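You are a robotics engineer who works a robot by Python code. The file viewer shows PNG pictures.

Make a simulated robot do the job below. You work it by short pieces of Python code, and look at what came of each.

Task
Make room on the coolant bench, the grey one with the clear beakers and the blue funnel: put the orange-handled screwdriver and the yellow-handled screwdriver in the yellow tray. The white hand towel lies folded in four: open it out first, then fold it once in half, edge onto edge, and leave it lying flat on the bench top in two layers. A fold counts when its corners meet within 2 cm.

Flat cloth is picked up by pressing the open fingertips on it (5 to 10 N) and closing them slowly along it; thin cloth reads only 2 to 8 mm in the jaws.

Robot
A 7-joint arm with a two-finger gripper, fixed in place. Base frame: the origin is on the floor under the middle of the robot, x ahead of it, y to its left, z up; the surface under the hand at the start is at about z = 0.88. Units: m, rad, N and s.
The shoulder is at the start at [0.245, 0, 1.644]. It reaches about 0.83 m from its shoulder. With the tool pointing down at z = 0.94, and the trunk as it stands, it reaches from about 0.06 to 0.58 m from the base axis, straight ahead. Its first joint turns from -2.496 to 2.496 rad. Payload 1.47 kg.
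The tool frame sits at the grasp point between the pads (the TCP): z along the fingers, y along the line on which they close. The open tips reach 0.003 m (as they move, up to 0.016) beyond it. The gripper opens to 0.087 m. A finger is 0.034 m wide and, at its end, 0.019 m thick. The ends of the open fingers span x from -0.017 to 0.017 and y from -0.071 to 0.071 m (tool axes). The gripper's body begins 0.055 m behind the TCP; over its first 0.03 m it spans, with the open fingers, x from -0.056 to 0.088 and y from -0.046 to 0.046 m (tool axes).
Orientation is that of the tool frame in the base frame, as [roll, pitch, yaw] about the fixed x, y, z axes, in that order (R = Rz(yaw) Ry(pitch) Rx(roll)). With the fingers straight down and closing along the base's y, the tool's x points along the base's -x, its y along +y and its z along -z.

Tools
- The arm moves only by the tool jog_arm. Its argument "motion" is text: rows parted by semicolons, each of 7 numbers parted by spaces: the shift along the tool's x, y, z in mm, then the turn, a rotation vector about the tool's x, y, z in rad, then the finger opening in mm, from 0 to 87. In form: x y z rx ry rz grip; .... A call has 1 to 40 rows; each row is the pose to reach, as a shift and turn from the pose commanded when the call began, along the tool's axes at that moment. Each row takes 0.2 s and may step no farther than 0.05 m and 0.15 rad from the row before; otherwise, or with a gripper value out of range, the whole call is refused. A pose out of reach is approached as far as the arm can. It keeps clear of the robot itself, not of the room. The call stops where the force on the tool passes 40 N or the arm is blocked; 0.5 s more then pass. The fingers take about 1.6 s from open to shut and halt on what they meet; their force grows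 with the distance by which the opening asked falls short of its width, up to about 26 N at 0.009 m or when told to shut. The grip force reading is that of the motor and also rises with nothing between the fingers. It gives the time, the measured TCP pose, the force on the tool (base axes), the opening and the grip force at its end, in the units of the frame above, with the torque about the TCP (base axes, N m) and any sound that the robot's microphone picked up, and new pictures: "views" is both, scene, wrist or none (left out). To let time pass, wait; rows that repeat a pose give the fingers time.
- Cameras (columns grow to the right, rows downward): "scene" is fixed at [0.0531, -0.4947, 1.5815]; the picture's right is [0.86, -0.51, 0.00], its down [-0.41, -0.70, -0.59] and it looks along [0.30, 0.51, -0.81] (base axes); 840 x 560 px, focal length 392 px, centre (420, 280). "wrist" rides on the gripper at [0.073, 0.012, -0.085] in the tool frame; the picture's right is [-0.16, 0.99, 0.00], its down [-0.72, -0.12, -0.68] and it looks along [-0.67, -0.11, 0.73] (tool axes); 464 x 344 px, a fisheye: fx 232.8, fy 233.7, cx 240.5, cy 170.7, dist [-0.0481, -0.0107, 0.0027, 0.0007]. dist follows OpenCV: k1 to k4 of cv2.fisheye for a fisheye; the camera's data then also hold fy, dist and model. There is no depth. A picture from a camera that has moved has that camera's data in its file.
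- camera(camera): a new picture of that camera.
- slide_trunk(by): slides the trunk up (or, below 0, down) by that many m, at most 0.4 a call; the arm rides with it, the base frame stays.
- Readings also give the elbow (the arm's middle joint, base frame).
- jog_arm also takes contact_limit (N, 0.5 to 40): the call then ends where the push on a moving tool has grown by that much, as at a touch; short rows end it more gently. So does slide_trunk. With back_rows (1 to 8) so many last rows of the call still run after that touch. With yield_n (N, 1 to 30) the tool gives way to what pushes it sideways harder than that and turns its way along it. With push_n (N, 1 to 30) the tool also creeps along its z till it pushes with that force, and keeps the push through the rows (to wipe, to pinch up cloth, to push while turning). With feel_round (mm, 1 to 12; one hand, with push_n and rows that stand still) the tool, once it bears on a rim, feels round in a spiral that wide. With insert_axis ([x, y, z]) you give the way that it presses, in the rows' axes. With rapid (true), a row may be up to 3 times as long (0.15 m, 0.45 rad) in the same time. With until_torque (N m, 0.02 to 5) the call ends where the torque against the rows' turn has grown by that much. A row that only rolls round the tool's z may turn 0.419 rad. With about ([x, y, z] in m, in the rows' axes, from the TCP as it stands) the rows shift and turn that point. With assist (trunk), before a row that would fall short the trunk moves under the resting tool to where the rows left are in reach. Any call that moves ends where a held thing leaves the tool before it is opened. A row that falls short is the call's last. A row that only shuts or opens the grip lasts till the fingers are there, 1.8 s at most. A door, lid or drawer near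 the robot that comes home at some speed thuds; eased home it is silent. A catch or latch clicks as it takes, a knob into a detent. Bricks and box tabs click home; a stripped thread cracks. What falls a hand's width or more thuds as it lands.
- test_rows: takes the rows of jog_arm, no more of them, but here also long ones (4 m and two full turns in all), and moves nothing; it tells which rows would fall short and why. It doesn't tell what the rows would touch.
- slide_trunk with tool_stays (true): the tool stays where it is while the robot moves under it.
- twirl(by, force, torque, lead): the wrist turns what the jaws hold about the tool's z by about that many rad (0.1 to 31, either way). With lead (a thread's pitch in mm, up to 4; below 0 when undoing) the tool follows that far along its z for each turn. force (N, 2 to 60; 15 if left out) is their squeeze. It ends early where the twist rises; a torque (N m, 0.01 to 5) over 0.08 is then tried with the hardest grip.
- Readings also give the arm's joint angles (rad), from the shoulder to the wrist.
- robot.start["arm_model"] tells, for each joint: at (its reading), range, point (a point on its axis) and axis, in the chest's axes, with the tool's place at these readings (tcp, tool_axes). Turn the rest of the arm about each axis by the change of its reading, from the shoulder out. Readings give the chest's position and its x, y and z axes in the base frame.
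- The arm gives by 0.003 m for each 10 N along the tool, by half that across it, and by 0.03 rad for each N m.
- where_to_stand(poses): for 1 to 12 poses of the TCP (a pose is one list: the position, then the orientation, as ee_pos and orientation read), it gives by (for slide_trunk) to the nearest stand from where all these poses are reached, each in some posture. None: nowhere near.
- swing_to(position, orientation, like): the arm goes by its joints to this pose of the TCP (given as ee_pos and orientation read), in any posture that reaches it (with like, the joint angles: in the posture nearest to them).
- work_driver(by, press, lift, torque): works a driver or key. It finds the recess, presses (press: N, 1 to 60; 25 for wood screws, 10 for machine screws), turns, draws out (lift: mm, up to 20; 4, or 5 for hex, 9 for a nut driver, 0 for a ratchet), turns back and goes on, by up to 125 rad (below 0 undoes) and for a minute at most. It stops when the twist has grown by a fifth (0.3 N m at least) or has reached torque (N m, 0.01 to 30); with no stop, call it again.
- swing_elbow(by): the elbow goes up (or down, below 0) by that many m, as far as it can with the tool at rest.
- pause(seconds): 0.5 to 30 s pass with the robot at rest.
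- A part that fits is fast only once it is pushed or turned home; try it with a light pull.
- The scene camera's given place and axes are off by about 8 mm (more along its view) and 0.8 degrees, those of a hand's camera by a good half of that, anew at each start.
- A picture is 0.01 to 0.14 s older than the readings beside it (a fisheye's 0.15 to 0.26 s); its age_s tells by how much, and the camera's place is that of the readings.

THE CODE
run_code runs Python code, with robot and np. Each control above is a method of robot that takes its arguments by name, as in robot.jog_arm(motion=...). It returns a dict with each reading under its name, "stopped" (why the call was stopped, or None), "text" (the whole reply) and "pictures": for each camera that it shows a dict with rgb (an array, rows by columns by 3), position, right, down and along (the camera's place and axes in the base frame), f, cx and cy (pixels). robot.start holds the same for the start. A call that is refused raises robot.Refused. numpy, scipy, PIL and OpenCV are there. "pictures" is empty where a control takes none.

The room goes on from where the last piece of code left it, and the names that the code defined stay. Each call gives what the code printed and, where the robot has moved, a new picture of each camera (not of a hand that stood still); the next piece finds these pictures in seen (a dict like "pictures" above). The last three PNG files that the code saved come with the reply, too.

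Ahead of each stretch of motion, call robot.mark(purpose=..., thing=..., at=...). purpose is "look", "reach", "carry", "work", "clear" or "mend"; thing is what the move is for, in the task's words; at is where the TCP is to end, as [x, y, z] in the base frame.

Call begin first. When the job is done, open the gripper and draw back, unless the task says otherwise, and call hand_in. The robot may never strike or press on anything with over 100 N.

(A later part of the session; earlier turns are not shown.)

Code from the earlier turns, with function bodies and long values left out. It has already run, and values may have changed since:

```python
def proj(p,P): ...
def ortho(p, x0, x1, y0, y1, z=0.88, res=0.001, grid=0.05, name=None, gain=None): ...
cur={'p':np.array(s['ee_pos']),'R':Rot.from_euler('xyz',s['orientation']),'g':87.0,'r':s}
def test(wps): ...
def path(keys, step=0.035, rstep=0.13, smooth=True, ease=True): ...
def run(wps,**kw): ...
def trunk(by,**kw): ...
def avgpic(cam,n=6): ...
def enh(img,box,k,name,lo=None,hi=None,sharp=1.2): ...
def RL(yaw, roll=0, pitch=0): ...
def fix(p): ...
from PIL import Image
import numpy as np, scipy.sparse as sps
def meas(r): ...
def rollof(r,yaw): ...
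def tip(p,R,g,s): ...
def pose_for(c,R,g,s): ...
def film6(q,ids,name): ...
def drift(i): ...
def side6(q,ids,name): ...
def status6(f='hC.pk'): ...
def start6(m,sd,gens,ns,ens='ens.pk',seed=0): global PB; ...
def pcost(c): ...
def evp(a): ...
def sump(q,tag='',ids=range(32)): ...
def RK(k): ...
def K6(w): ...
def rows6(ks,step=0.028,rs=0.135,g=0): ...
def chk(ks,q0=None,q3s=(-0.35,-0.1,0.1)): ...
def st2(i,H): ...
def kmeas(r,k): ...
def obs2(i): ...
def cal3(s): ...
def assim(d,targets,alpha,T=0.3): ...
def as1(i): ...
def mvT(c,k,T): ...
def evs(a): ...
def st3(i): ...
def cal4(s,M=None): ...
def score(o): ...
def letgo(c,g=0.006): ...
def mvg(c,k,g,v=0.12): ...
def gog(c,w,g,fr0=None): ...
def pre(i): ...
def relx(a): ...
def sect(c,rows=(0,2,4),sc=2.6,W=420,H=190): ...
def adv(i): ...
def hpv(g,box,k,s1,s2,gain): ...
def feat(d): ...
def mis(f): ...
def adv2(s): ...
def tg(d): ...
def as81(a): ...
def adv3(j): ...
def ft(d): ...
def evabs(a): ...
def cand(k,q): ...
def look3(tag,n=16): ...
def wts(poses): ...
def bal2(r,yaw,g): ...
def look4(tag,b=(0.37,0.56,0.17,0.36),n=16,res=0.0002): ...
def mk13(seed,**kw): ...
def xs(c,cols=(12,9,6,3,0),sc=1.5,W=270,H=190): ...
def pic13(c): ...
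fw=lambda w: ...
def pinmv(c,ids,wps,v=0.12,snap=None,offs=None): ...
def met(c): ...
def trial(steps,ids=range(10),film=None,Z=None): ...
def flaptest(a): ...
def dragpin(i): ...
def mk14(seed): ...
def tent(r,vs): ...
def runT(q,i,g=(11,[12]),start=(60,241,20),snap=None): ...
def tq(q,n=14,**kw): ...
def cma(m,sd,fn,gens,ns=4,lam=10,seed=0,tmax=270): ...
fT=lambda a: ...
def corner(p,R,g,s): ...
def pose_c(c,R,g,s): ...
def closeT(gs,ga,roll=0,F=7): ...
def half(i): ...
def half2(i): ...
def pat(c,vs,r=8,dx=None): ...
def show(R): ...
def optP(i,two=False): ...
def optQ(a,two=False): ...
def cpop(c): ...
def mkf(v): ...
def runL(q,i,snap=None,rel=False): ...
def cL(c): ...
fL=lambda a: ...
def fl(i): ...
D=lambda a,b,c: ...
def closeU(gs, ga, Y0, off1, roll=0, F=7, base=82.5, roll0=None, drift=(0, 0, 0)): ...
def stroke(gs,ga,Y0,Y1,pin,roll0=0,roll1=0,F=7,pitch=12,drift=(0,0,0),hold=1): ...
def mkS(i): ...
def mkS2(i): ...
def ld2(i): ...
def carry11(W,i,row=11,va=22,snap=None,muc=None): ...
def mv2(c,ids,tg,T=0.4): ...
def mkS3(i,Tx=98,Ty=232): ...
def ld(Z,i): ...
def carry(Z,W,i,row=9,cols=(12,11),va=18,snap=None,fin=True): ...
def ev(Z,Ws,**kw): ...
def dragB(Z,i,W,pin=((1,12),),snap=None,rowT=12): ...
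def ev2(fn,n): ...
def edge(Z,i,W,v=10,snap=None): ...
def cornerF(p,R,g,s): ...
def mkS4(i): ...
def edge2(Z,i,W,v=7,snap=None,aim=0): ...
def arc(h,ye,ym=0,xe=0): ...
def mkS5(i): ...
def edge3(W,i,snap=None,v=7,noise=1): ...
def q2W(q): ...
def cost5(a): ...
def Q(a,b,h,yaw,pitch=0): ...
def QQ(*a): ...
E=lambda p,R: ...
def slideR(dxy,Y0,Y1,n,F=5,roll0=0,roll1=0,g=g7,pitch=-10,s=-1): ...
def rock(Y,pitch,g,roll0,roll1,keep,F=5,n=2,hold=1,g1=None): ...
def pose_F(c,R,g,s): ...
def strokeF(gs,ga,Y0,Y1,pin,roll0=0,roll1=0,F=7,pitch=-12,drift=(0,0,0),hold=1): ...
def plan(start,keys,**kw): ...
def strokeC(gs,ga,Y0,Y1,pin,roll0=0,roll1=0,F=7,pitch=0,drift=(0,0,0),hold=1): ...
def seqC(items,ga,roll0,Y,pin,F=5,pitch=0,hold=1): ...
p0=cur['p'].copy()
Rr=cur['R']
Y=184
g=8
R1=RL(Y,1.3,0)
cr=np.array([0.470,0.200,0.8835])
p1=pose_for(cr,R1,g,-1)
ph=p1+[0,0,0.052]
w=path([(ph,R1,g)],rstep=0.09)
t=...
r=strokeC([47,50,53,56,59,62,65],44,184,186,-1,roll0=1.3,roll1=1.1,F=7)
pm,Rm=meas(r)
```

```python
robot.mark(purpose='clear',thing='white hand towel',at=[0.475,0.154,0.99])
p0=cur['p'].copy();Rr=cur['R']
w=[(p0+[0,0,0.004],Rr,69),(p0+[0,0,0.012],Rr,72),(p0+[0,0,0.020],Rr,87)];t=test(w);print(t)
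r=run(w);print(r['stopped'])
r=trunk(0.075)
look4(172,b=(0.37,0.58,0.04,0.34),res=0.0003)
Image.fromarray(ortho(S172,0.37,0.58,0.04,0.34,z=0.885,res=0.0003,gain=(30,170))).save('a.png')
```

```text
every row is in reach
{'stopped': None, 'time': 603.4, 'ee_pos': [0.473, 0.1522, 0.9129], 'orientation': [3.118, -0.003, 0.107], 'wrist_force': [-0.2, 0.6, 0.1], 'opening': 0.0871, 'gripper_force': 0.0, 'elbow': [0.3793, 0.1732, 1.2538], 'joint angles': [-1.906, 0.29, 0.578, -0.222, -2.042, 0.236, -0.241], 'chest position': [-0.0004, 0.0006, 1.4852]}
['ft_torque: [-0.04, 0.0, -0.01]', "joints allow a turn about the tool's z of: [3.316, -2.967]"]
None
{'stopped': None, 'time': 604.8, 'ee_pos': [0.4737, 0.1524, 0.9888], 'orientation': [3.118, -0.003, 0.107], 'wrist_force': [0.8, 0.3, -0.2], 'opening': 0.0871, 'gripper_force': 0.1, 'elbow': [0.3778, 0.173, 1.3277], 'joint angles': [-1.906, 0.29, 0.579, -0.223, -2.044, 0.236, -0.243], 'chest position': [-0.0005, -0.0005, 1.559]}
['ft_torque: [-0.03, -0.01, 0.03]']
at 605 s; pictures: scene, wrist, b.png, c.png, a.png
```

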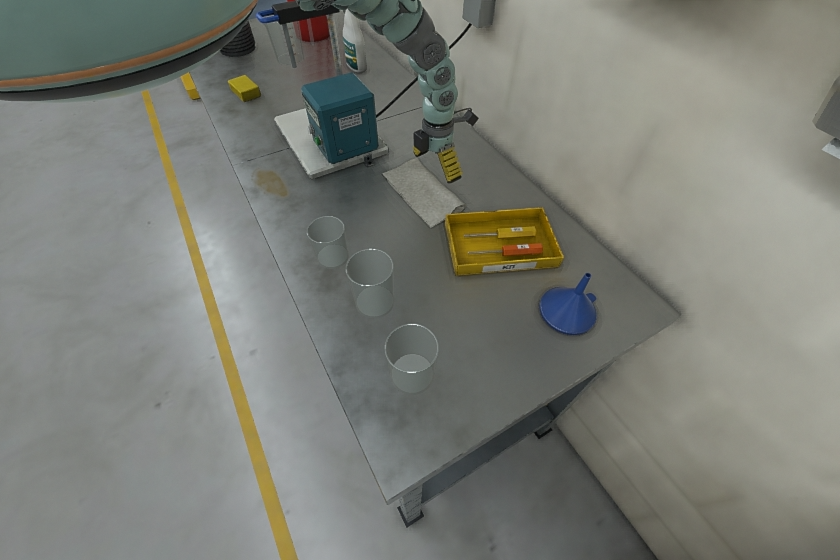

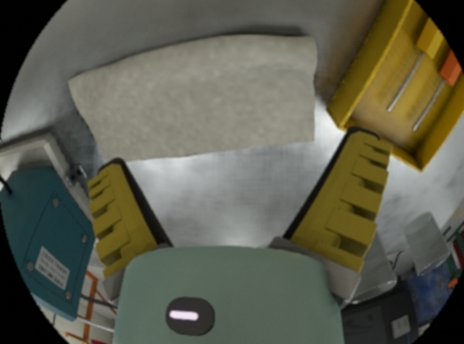

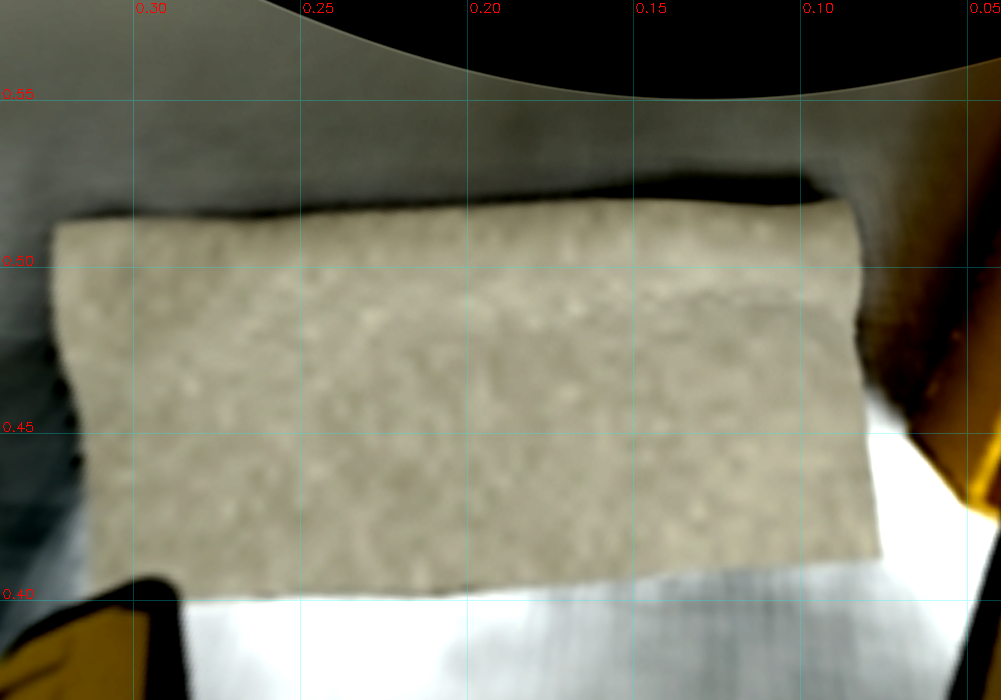

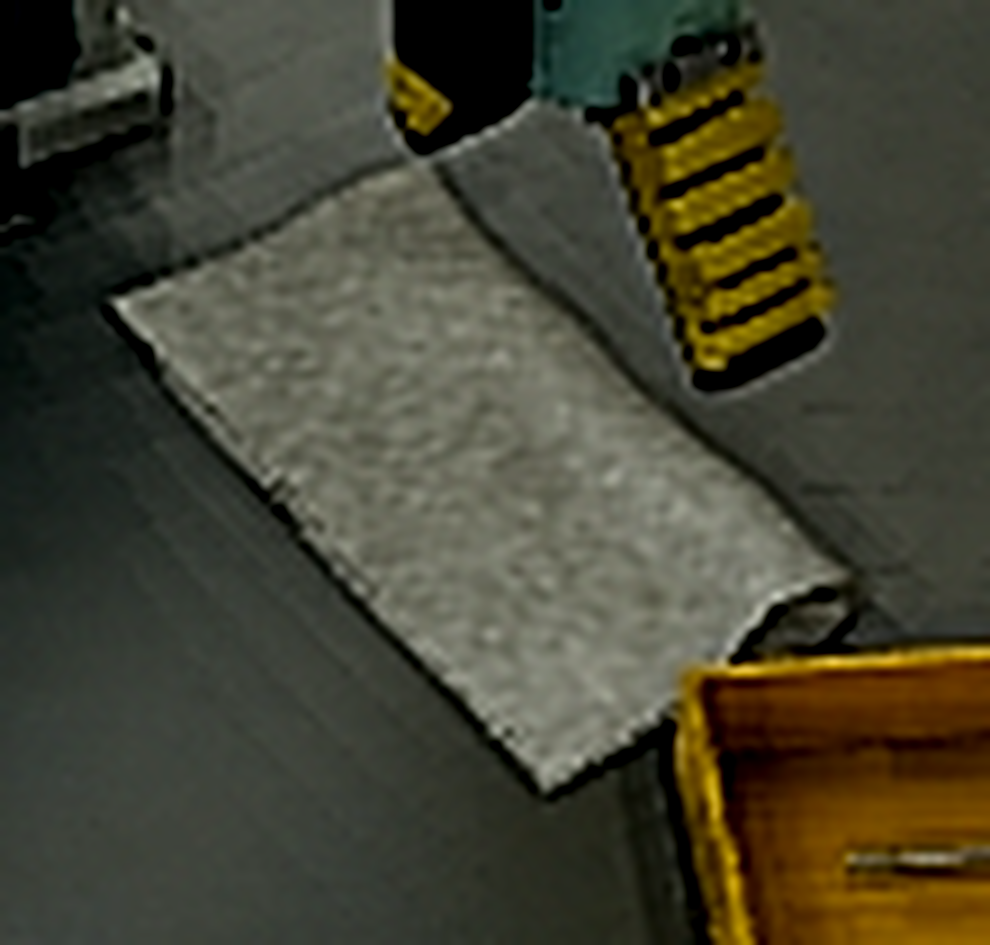

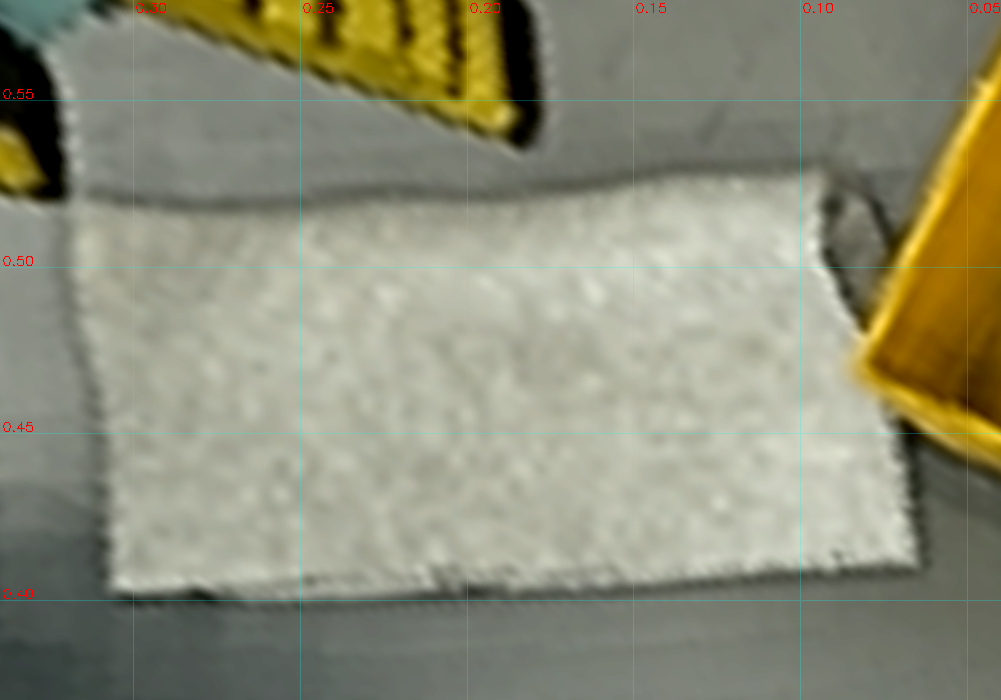

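```python
R1=RL(35,0,24);pl=np.array([0.382,0.255,0.920])
robot.mark(purpose='look',thing='white hand towel',at=[float(v) for v in pl])
ok=False
for dz in (0.07,0.085,0.055,0.10,0.04):
    ph=pl+[0,0,dz];w=path([(0.5*(cur['p']+ph),RL(110,0,8),70),(ph,R1,50)],rstep=0.145);t=test(w);print(dz,len(w),t[:260])
    if t.startswith('every'): ok=True;break
if ok:
    r=run(w);print(r['stopped']);r=trunk(-dz)
    Wz=avgpic('wrist',24);W173=Wz
    u,v=proj(fix(Wz),np.array([0.403,0.305,0.885]));print(u,v)
    u=int(u);v=int(v)
    enh(Wz['rgb'],(max(u-60,0),max(v-45,0),u+50,v+40),10,'a.png',sharp=0.8)
    enh(Wz['rgb'],(0,0,464,260),3,'b.png',sharp=0.8)
```

```text
0.07 20 would fall short: row 13, 14, 15, 16, 17, 18, 19, 20 (row 13: the arm would meet the robot's body; short by 0.007 m and 0.14 rad; another posture of the arm reaches the last pose; with assist the robot looks for a place from which the rows are in reach)
0.085 20 would fall short: row 12, 13, 14, 15, 16, 17, 18, 19, 20 (row 12: joint 3, 4 at its end (1 is at the shoulder); short by 0.006 m and 0.087 rad; another posture of the arm reaches the last pose; with assist the robot looks for a place from which the rows are in
0.055 20 would fall short: row 14, 15, 16, 17, 18, 19, 20 (row 14: the arm would meet the robot's body; short by 0.01 m and 0.192 rad; another posture of the arm reaches the last pose; with assist the robot looks for a place from which the rows are in reach)
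0.1 20 would fall short: row 11, 12, 13, 14, 15, 16, 17, 18, 19, 20 (row 11: joint 3, 4 at its end (1 is at the shoulder); short by 0.006 m and 0.087 rad; another posture of the arm reaches the last pose; with assist the robot looks for a place from which the rows ar
0.04 20 would fall short: row 14, 15, 16, 17, 18, 19, 20 (row 14: the arm would meet the robot's body; short by 0.003 m and 0.052 rad; another posture of the arm reaches the last pose; with assist the robot looks for a place from which the rows are in reach)
at 605 s; pictures: scene, wrist
```

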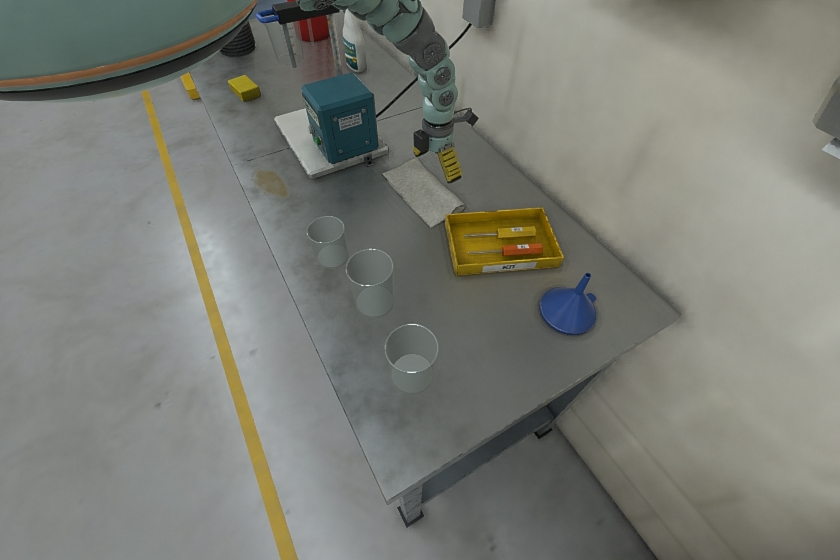

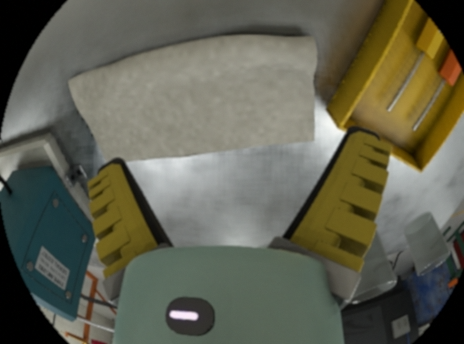

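```python
good=[]
for yaw,pit,pl in [(35,12,(0.35,0.26)),(35,5,(0.35,0.26)),(35,0,(0.34,0.26)),(50,10,(0.35,0.24)),(50,0,(0.34,0.24)),(35,12,(0.38,0.27)),(60,12,(0.36,0.23))]:
    for z in (0.985,0.965,0.945):
        R1=RL(yaw,0,pit);ph=np.array([pl[0],pl[1],z]);mid=0.5*(cur['p']+ph)
        w=path([(mid,RL((186+yaw)/2,0,pit/3),70),(ph,R1,50)],rstep=0.145);t=test(w)
        print(yaw,pit,pl,z,len(w),t[:110])
        if t.startswith('every'): good.append((yaw,pit,pl,z));break
print(good)
```

```text
35 12 (0.35, 0.26) 0.985 20 would fall short: row 13, 14, 15, 16, 17, 18, 19, 20 (row 13: the arm would meet the robot's body; short by 0.
35 12 (0.35, 0.26) 0.965 20 would fall short: row 15, 16, 17, 18, 19, 20 (row 15: the arm would meet the robot's body; short by 0.006 m an
35 12 (0.35, 0.26) 0.945 20 every row is in reach
35 5 (0.35, 0.26) 0.985 20 would fall short: row 17, 18, 19, 20 (row 17: the arm would meet the robot's body; short by 0.008 m and 0.122 
35 5 (0.35, 0.26) 0.965 20 every row is in reach
35 0 (0.34, 0.26) 0.985 20 every row is in reach
50 10 (0.35, 0.24) 0.985 18 would fall short: row 11, 12, 13, 14, 15, 16, 17, 18 (row 11: the arm would meet the robot's body; short by 0.
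50 10 (0.35, 0.24) 0.965 18 would fall short: row 13, 14, 15, 16, 17, 18 (row 13: the arm would meet the robot's body; short by 0.007 m an
50 10 (0.35, 0.24) 0.945 18 every row is in reach
50 0 (0.34, 0.24) 0.985 18 would fall short: row 14, 15, 16, 17, 18 (row 14: the arm would meet the robot's body; short by 0.011 m and 0.
50 0 (0.34, 0.24) 0.965 18 every row is in reach
35 12 (0.38, 0.27) 0.985 20 every row is in reach
60 12 (0.36, 0.23) 0.985 17 would fall short: row 11, 12, 13, 14, 15, 16, 17 (row 11: the arm would meet the robot's body; short by 0.007 
60 12 (0.36, 0.23) 0.965 17 would fall short: row 12, 13, 14, 15, 16, 17 (row 12: the arm would meet the robot's body; short by 0.004 m an
60 12 (0.36, 0.23) 0.945 17 would fall short: row 15, 16, 17 (row 15: the arm would meet the robot's body; short by 0.006 m and 0.087 rad;
[(35, 12, (0.35, 0.26), 0.945), (35, 5, (0.35, 0.26), 0.965), (35, 0, (0.34, 0.26), 0.985), (50, 10, (0.35, 0.24), 0.945), (50, 0, (0.34, 0.24), 0.965), (35, 12, (0.38, 0.27), 0.985)]
at 605 s; pictures: scene, wrist
```

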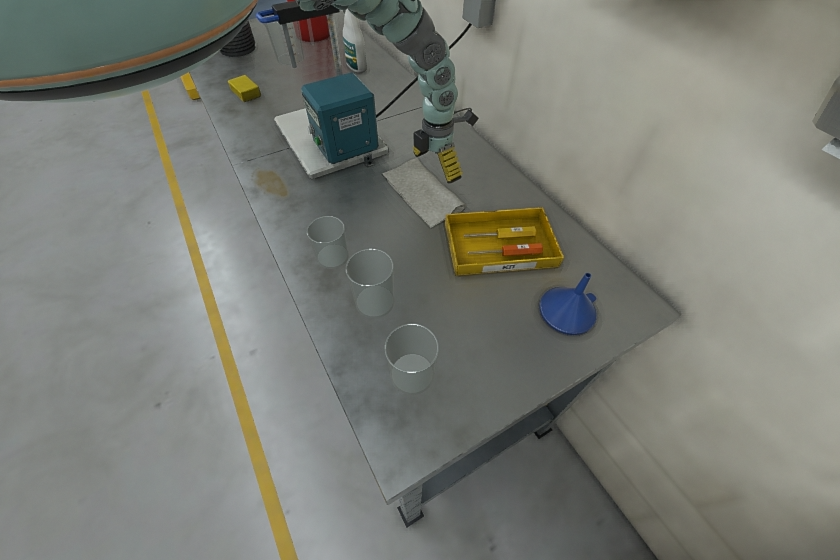

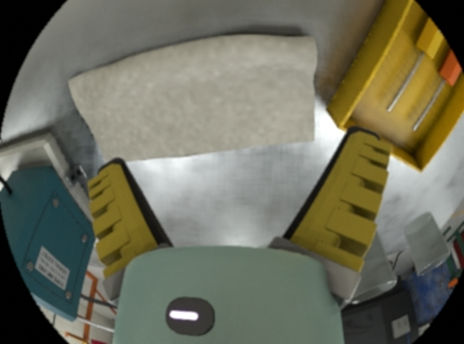

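```python
R1=RL(35,0,12)
for z in (0.918,0.93,0.945):
    ph=np.array([0.35,0.26,z]);mid=0.5*(cur['p']+np.array([0.35,0.26,0.945]))
    w=path([(mid,RL(110.5,0,4),76),(ph,R1,64)],rstep=0.145);t=test(w);print(z,t[:120])
    if t.startswith('every'): break
robot.mark(purpose='look',thing='white hand towel',at=[float(v) for v in ph])
r=run(w);print(r['stopped'])
Wz=avgpic('wrist',24);W173=Wz
u,v=proj(fix(Wz),np.array([0.403,0.305,0.885]));print(u,v)
u=int(u);v=int(v)
enh(Wz['rgb'],(max(u-60,0),max(v-45,0),u+50,v+40),10,'a.png',sharp=0.8)
enh(Wz['rgb'],(0,0,464,260),3,'b.png',sharp=0.8)
Image.fromarray(ortho(fix(Wz),0.37,0.47,0.22,0.34,z=0.884,res=0.00012,gain=(40,190))).save('c.png')
```

```text
0.918 every row is in reach
{'stopped': None, 'time': 609.2, 'ee_pos': [0.3494, 0.2612, 0.9181], 'orientation': [3.136, 0.205, -2.532], 'wrist_force': [0.0, 0.6, 0.0], 'opening': 0.0663, 'gripper_force': 3.1, 'elbow': [0.2815, 0.2266, 1.2781], 'joint angles': [-1.73, 0.323, 0.187, -0.227, -0.812, 0.028, 1.639], 'chest position': [-0.0004, -0.0001, 1.557]}
['ft_torque: [-0.02, 0.0, -0.02]', "joints allow a turn about the tool's z of: [4.887, -2.269]"]
None
254.86248630350568 182.1596337653841
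at 609 s; pictures: scene, wrist, a.png, b.png, c.png
```

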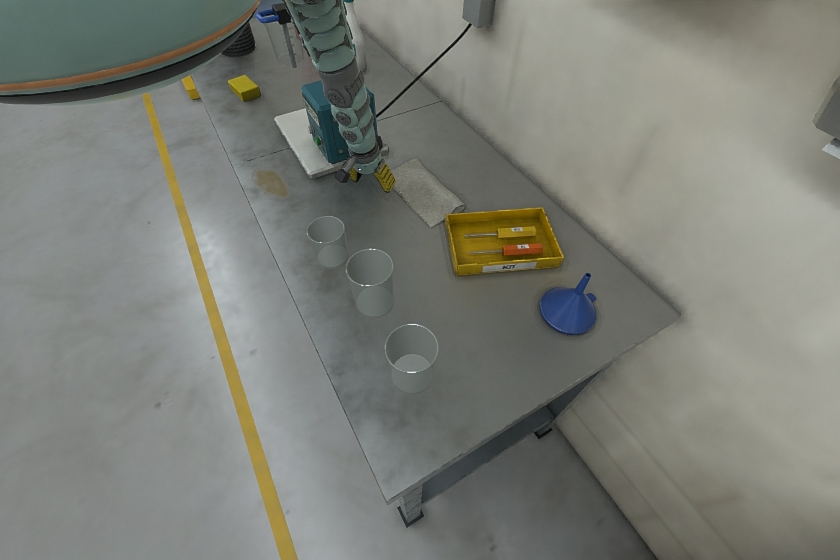

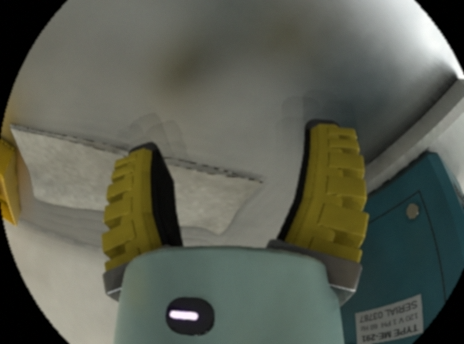

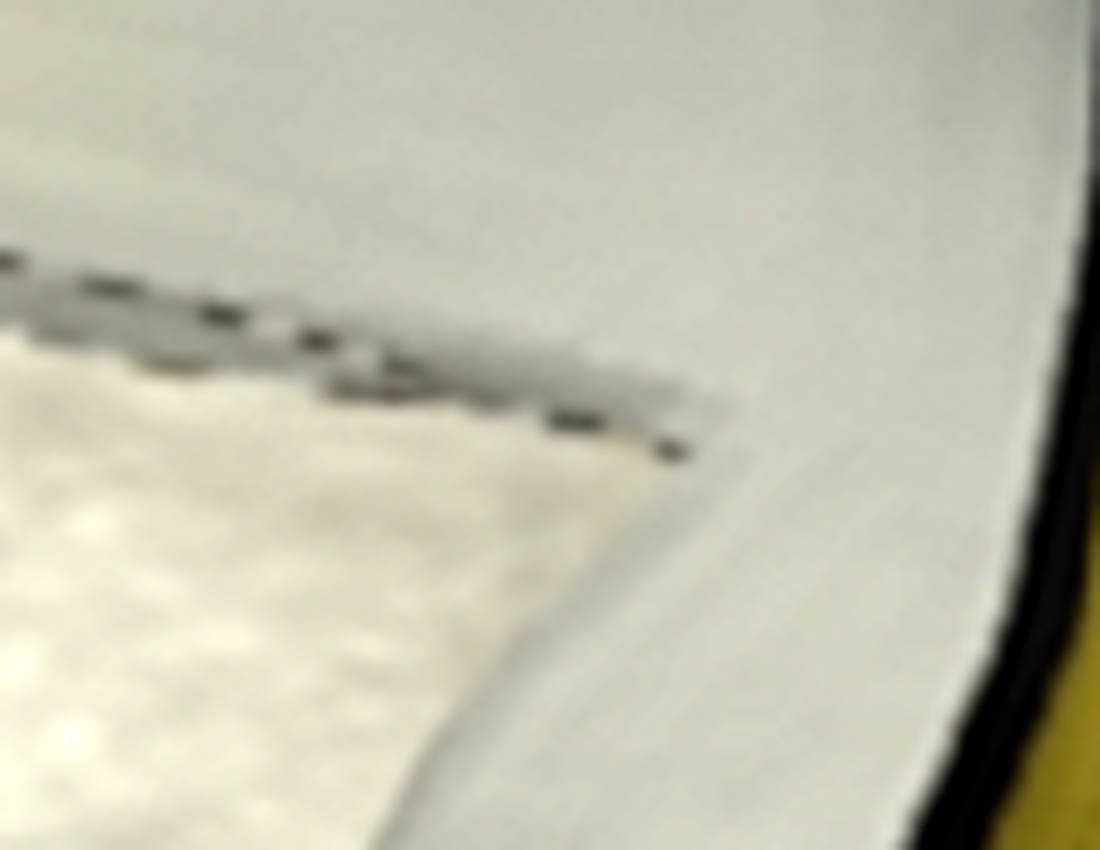

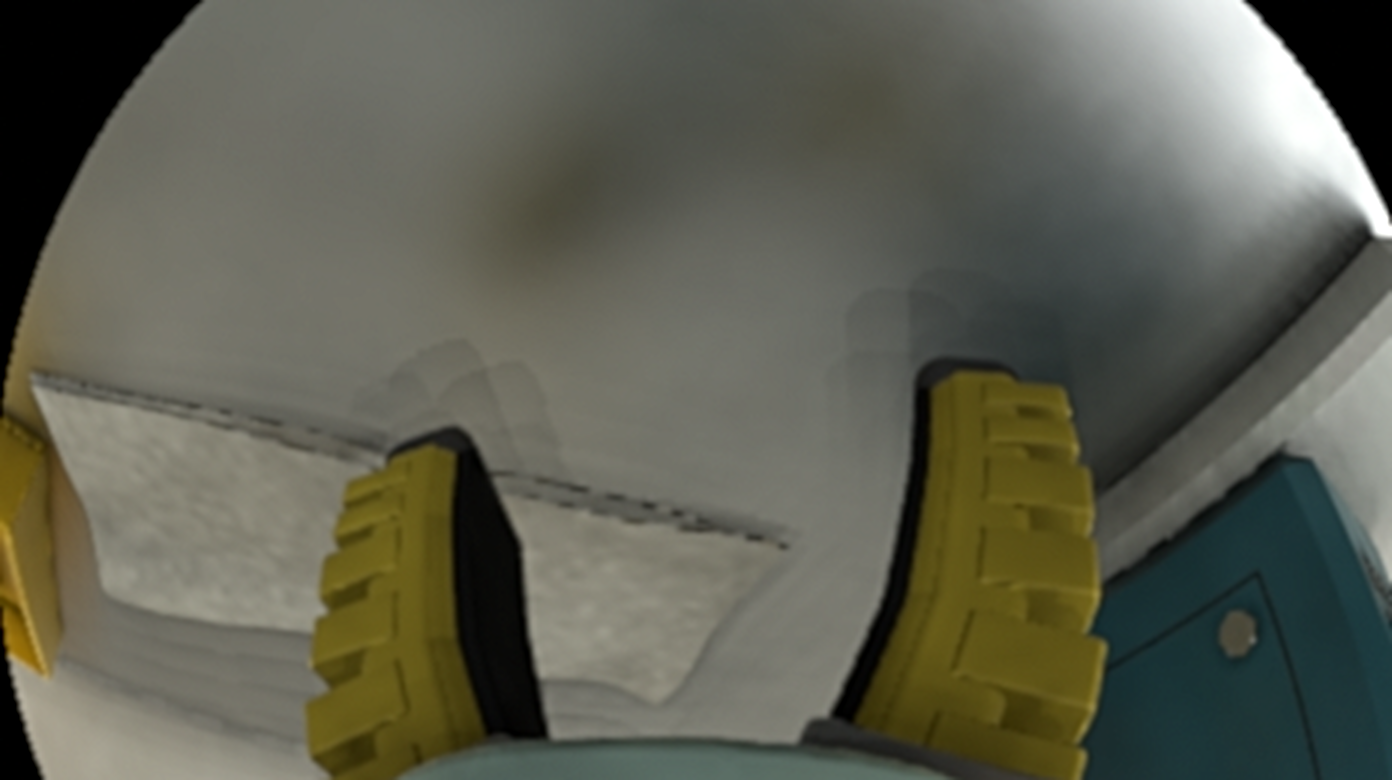

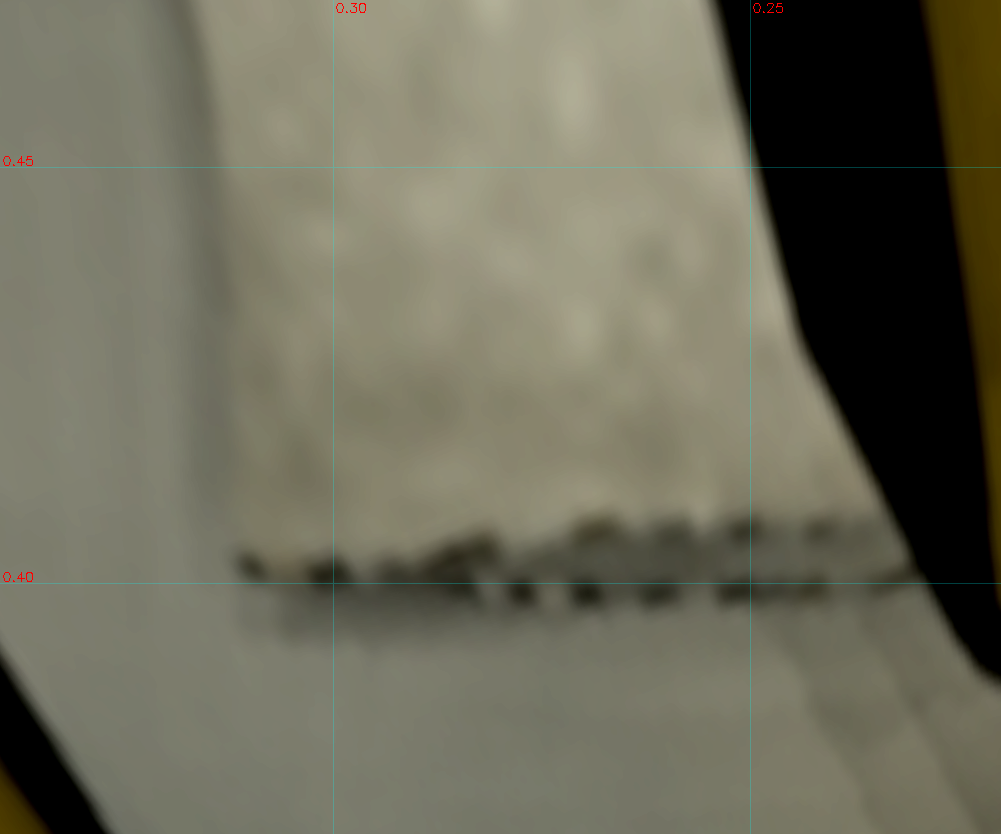

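```python
Image.fromarray(ortho(fix(W173),0.38,0.60,0.02,0.36,z=0.8815,res=0.0003,gain=(40,190))).save('a.png')
print(fix(W173)['position'])
Sz=avgpic('scene',24)
enh(Sz['rgb'],(430,190,472,230),24,'b.png',lo=40,hi=220,sharp=1.0)
```

```text
[0.26789548 0.22149255 0.98561745]
at 609 s; pictures: a.png, b.png
```

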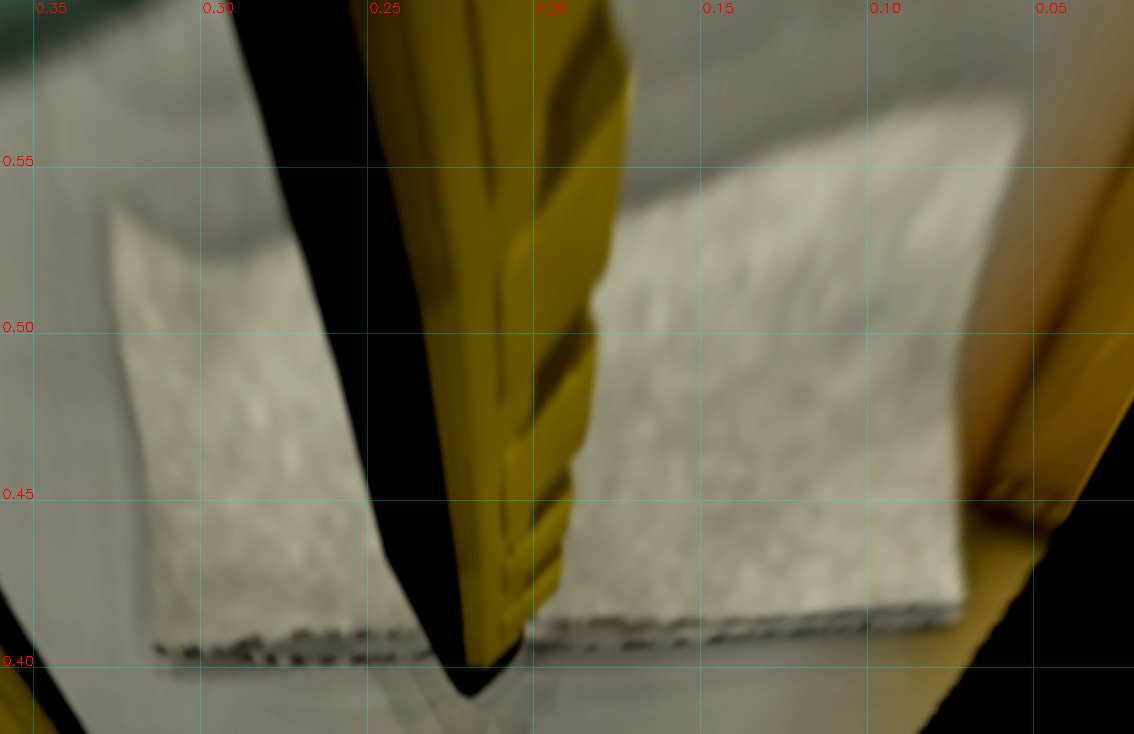

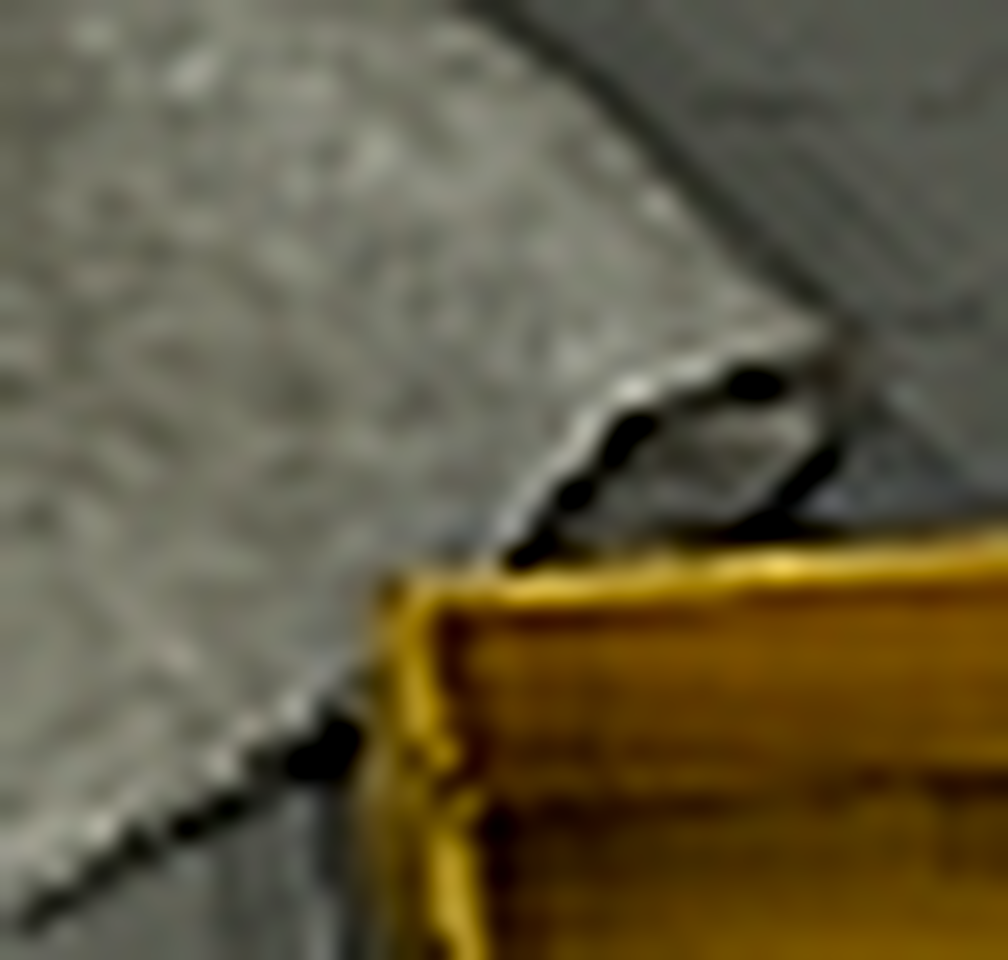

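```python
Y=93.5;g=48;R1=RL(Y,0.8,0);cr=np.array([0.514,0.108,0.8835]);p1=pose_for(cr,R1,g,-1);print(p1,tip(p1,R1,g,1))
robot.mark(purpose='work',thing='white hand towel',at=[float(v) for v in p1])
ph=p1+[-0.005,0,0.030];pa=p1+[-0.001,0,0.007];pb=p1-[0,0,0.006]
w=path([(np.array([0.39,0.21,0.935]),RL(55,0,6),58),(ph+[-0.01,0.015,0.004],RL(88,0.5,0),g),(ph,R1,g)],rstep=0.13)+[(p1+[-0.005,0,0.021],R1,g),(p1+[-0.003,0,0.013],R1,g),(pa,R1,g)]
t=test(w+[(pb,R1,g)]);print(len(w),t)
if t.startswith('every'):
    r=run(w)
    r=run([(pa*(1-f)+pb*f,R1,g) for f in (0.25,0.5,0.75,1)],contact_limit=5)
    print(r['ee_pos'],bal2(r,Y,g),rollof(r,Y));pm,Rm=meas(r);print(tip(pm,Rm,g,1),tip(pm,Rm,g,-1))
    look4(174,b=(0.38,0.58,0.03,0.25),res=0.00025)
```

```text
[0.476295   0.10569386 0.89769741] [0.43820903 0.10336443 0.88456029]
13 every row is in reach
{'stopped': None, 'time': 612.3, 'ee_pos': [0.475, 0.1071, 0.9048], 'orientation': [3.124, -0.002, -1.511], 'wrist_force': [0.2, 0.3, 0.2], 'opening': 0.0499, 'gripper_force': 4.1, 'elbow': [0.3886, 0.0977, 1.2478], 'joint angles': [-1.499, 0.15, 0.347, -0.058, -1.998, 0.236, 1.625], 'chest position': [-0.0007, 0.0007, 1.5572]}
['ft_torque: [0.03, 0.0, -0.05]', "joints allow a turn about the tool's z of: [1.571, -5.061]"]
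{'stopped': "stopped in row 4: the force on the tool changed by as much as was asked; the commanded pose now lies on the row's line, as far along as the tool got", 'time': 613.5, 'ee_pos': [0.4777, 0.1073, 0.898], 'orientation': [3.126, 0.0, -1.509], 'wrist_force': [-1.1, 0.0, 3.4], 'opening': 0.0499, 'gripper_force': 4.0, 'elbow': [0.3885, 0.0854, 1.2391], 'joint angles': [-1.367, 0.131, 0.312, -0.005, -2.169, 0.243, 1.773], 'chest position': [-0.0006, 0.0007, 1.5571]}
['ft_torque: [-0.05, -0.09, -0.02]', "joints allow a turn about the tool's z of: [1.396, -4.887]", "stopped in row 4: the force on the tool changed by as much as was asked; the commanded pose now lies on the row's line, as far along as the tool got"]
[0.4777, 0.1073, 0.898] (np.float64(3.4), np.float64(-29.9), np.float64(1.1), 'half span', 38.0) (np.float64(0.8933568155899555), np.float64(-0.000634107432019448))
[0.43959437 0.10494221 0.88492509] [0.5153802  0.10963147 0.88374103]
at 614 s; pictures: scene, wrist, a.png, b.png, c.png
```

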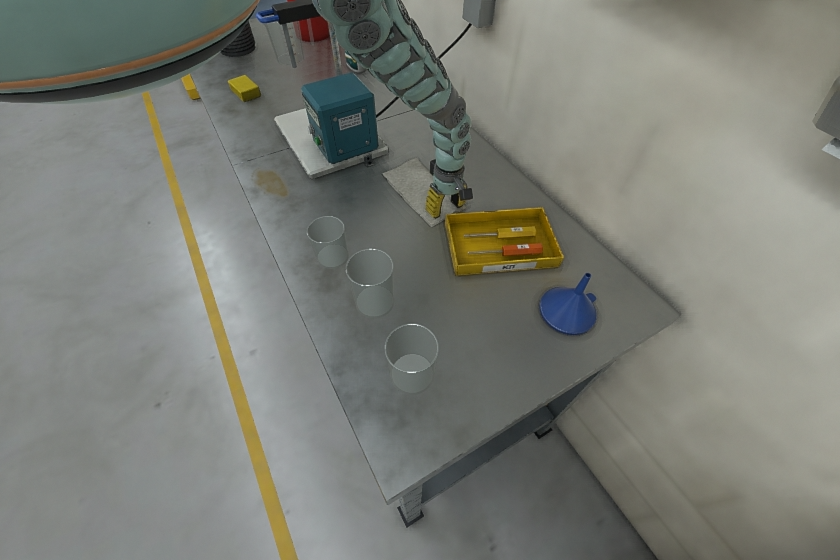

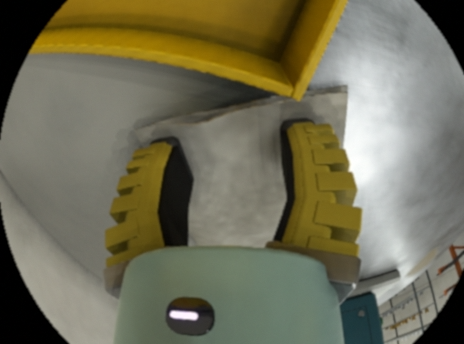

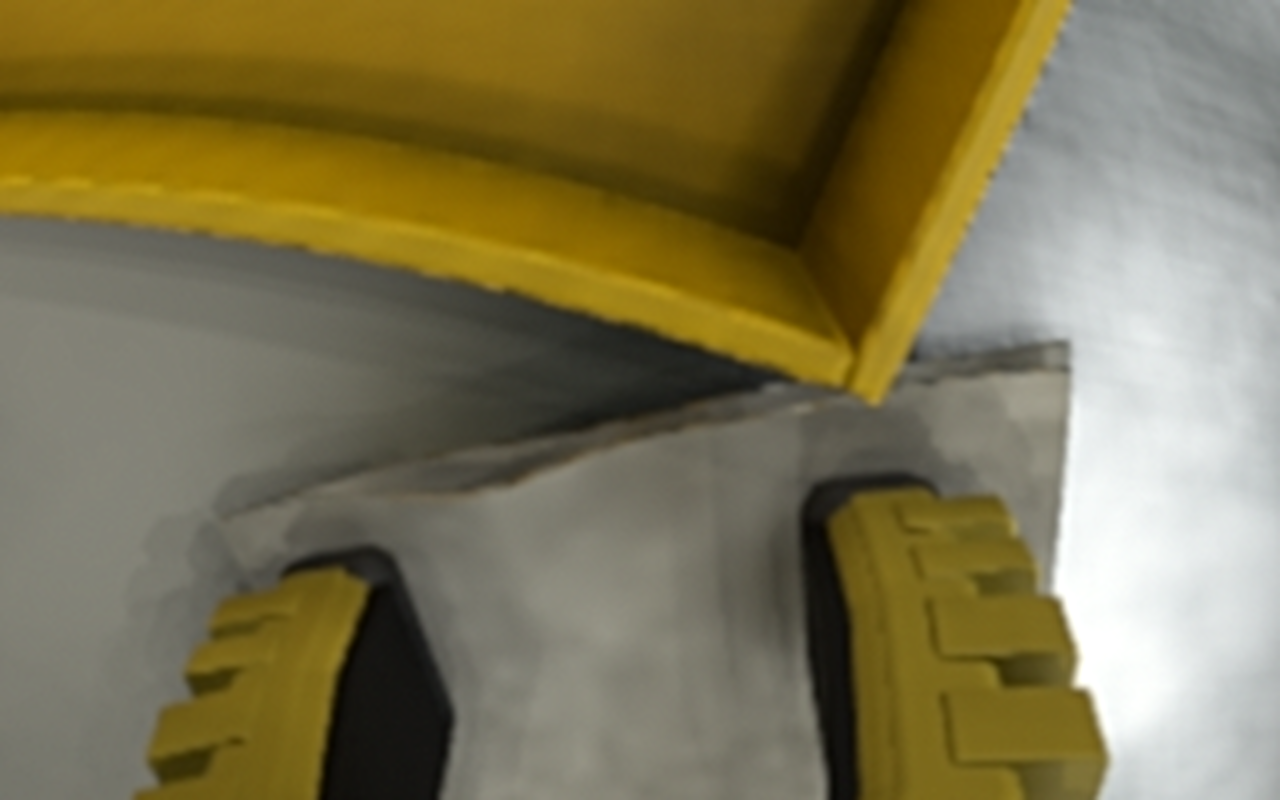

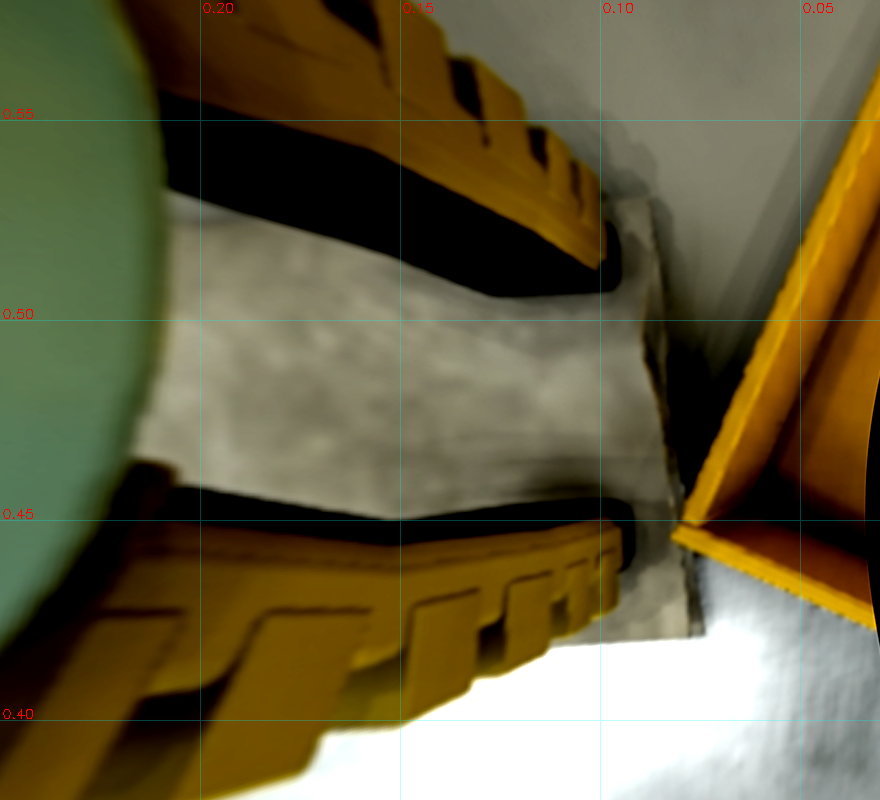

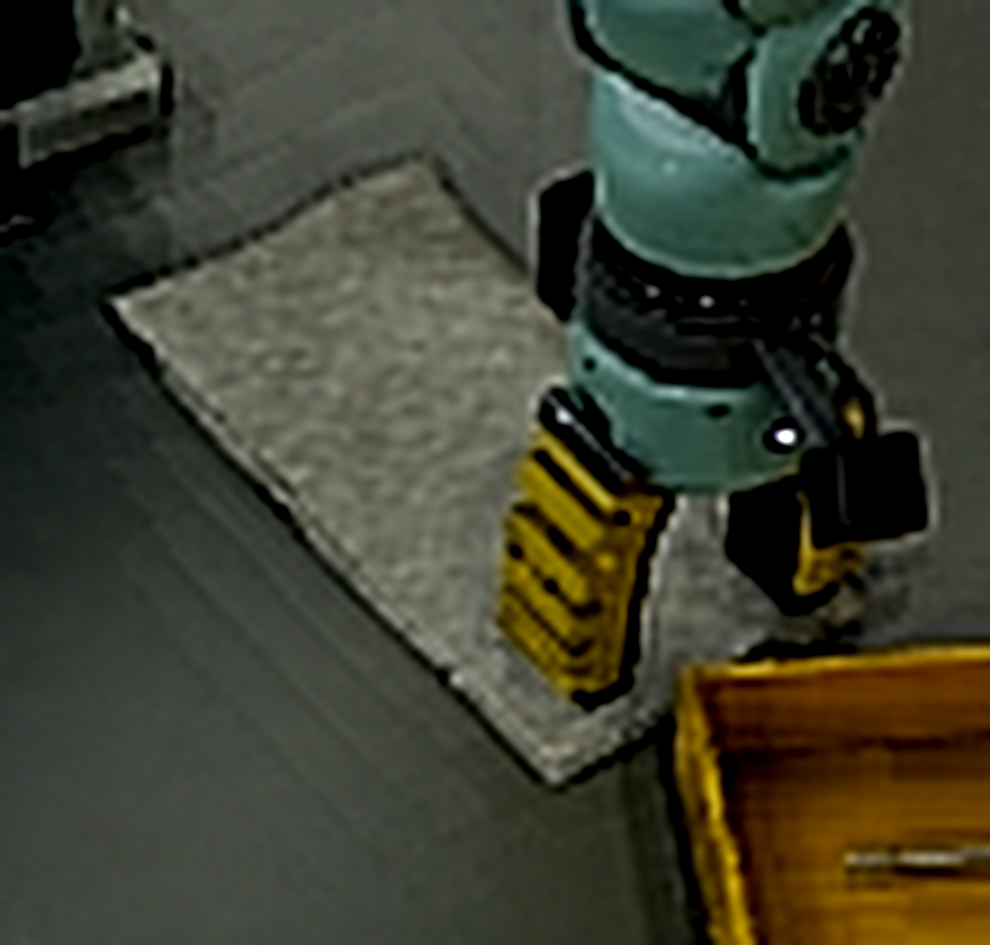

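```python
cur['R']=RL(Y,0.8,0)
r=seqC([(48,0.3),(52,0.2)],48,0.8,Y,-1,F=6.5,hold=2)
robot.mark(purpose='clear',thing='white hand towel',at=[0.476,0.107,1.04])
p0=cur['p'].copy();Rr=cur['R']
w=[(p0+[0,0,0.004],Rr,56),(p0+[0,0,0.013],Rr,58),(p0+[0,0.002,0.028],Rr,87)];print(test(w))
r=run(w);print(r['stopped'])
r=trunk(0.11)
look4(175,b=(0.37,0.58,0.04,0.34),res=0.0003)
Image.fromarray(ortho(S175,0.37,0.58,0.04,0.34,z=0.885,res=0.0003,gain=(30,170))).save('a.png')
```

```text
{'stopped': None, 'time': 614.8, 'ee_pos': [0.4766, 0.1091, 0.898], 'orientation': [3.139, 0.002, -1.506], 'wrist_force': [0.9, -2.0, 5.7], 'opening': 0.054, 'gripper_force': 4.4, 'elbow': [0.3847, 0.0858, 1.24], 'joint angles': [-1.421, 0.126, 0.319, -0.01, -2.115, 0.236, 1.763], 'chest position': [-0.0004, 0.0007, 1.5572]}
['ft_torque: [-0.1, -0.06, 0.0]', "joints allow a turn about the tool's z of: [1.396, -4.887]"]
(np.float64(5.7), np.float64(-7.7), np.float64(-0.8), 'half span', 40.0) (np.float64(0.14897202922961494), np.float64(0.11403922662832315))
every row is in reach
{'stopped': None, 'time': 616.1, 'ee_pos': [0.4741, 0.1088, 0.9249], 'orientation': [3.132, 0.002, -1.507], 'wrist_force': [0.1, -0.3, -0.2], 'opening': 0.0873, 'gripper_force': 0.1, 'elbow': [0.384, 0.1197, 1.269], 'joint angles': [-1.682, 0.188, 0.415, -0.147, -1.777, 0.234, 1.354], 'chest position': [-0.0007, 0.0007, 1.5572]}
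['ft_torque: [0.01, -0.04, -0.03]', "joints allow a turn about the tool's z of: [1.92, -4.538]"]
None
{'stopped': None, 'time': 618.1, 'ee_pos': [0.4746, 0.1085, 1.0349], 'orientation': [3.133, 0.005, -1.507], 'wrist_force': [-0.8, -0.5, -1.4], 'opening': 0.0873, 'gripper_force': 0.1, 'elbow': [0.3859, 0.1218, 1.3805], 'joint angles': [-1.689, 0.188, 0.417, -0.147, -1.773, 0.236, 1.354], 'chest position': [0.0002, -0.0003, 1.6681]}
['ft_torque: [-0.03, -0.01, -0.02]']
at 618 s; pictures: scene, wrist, b.png, c.png, a.png
```

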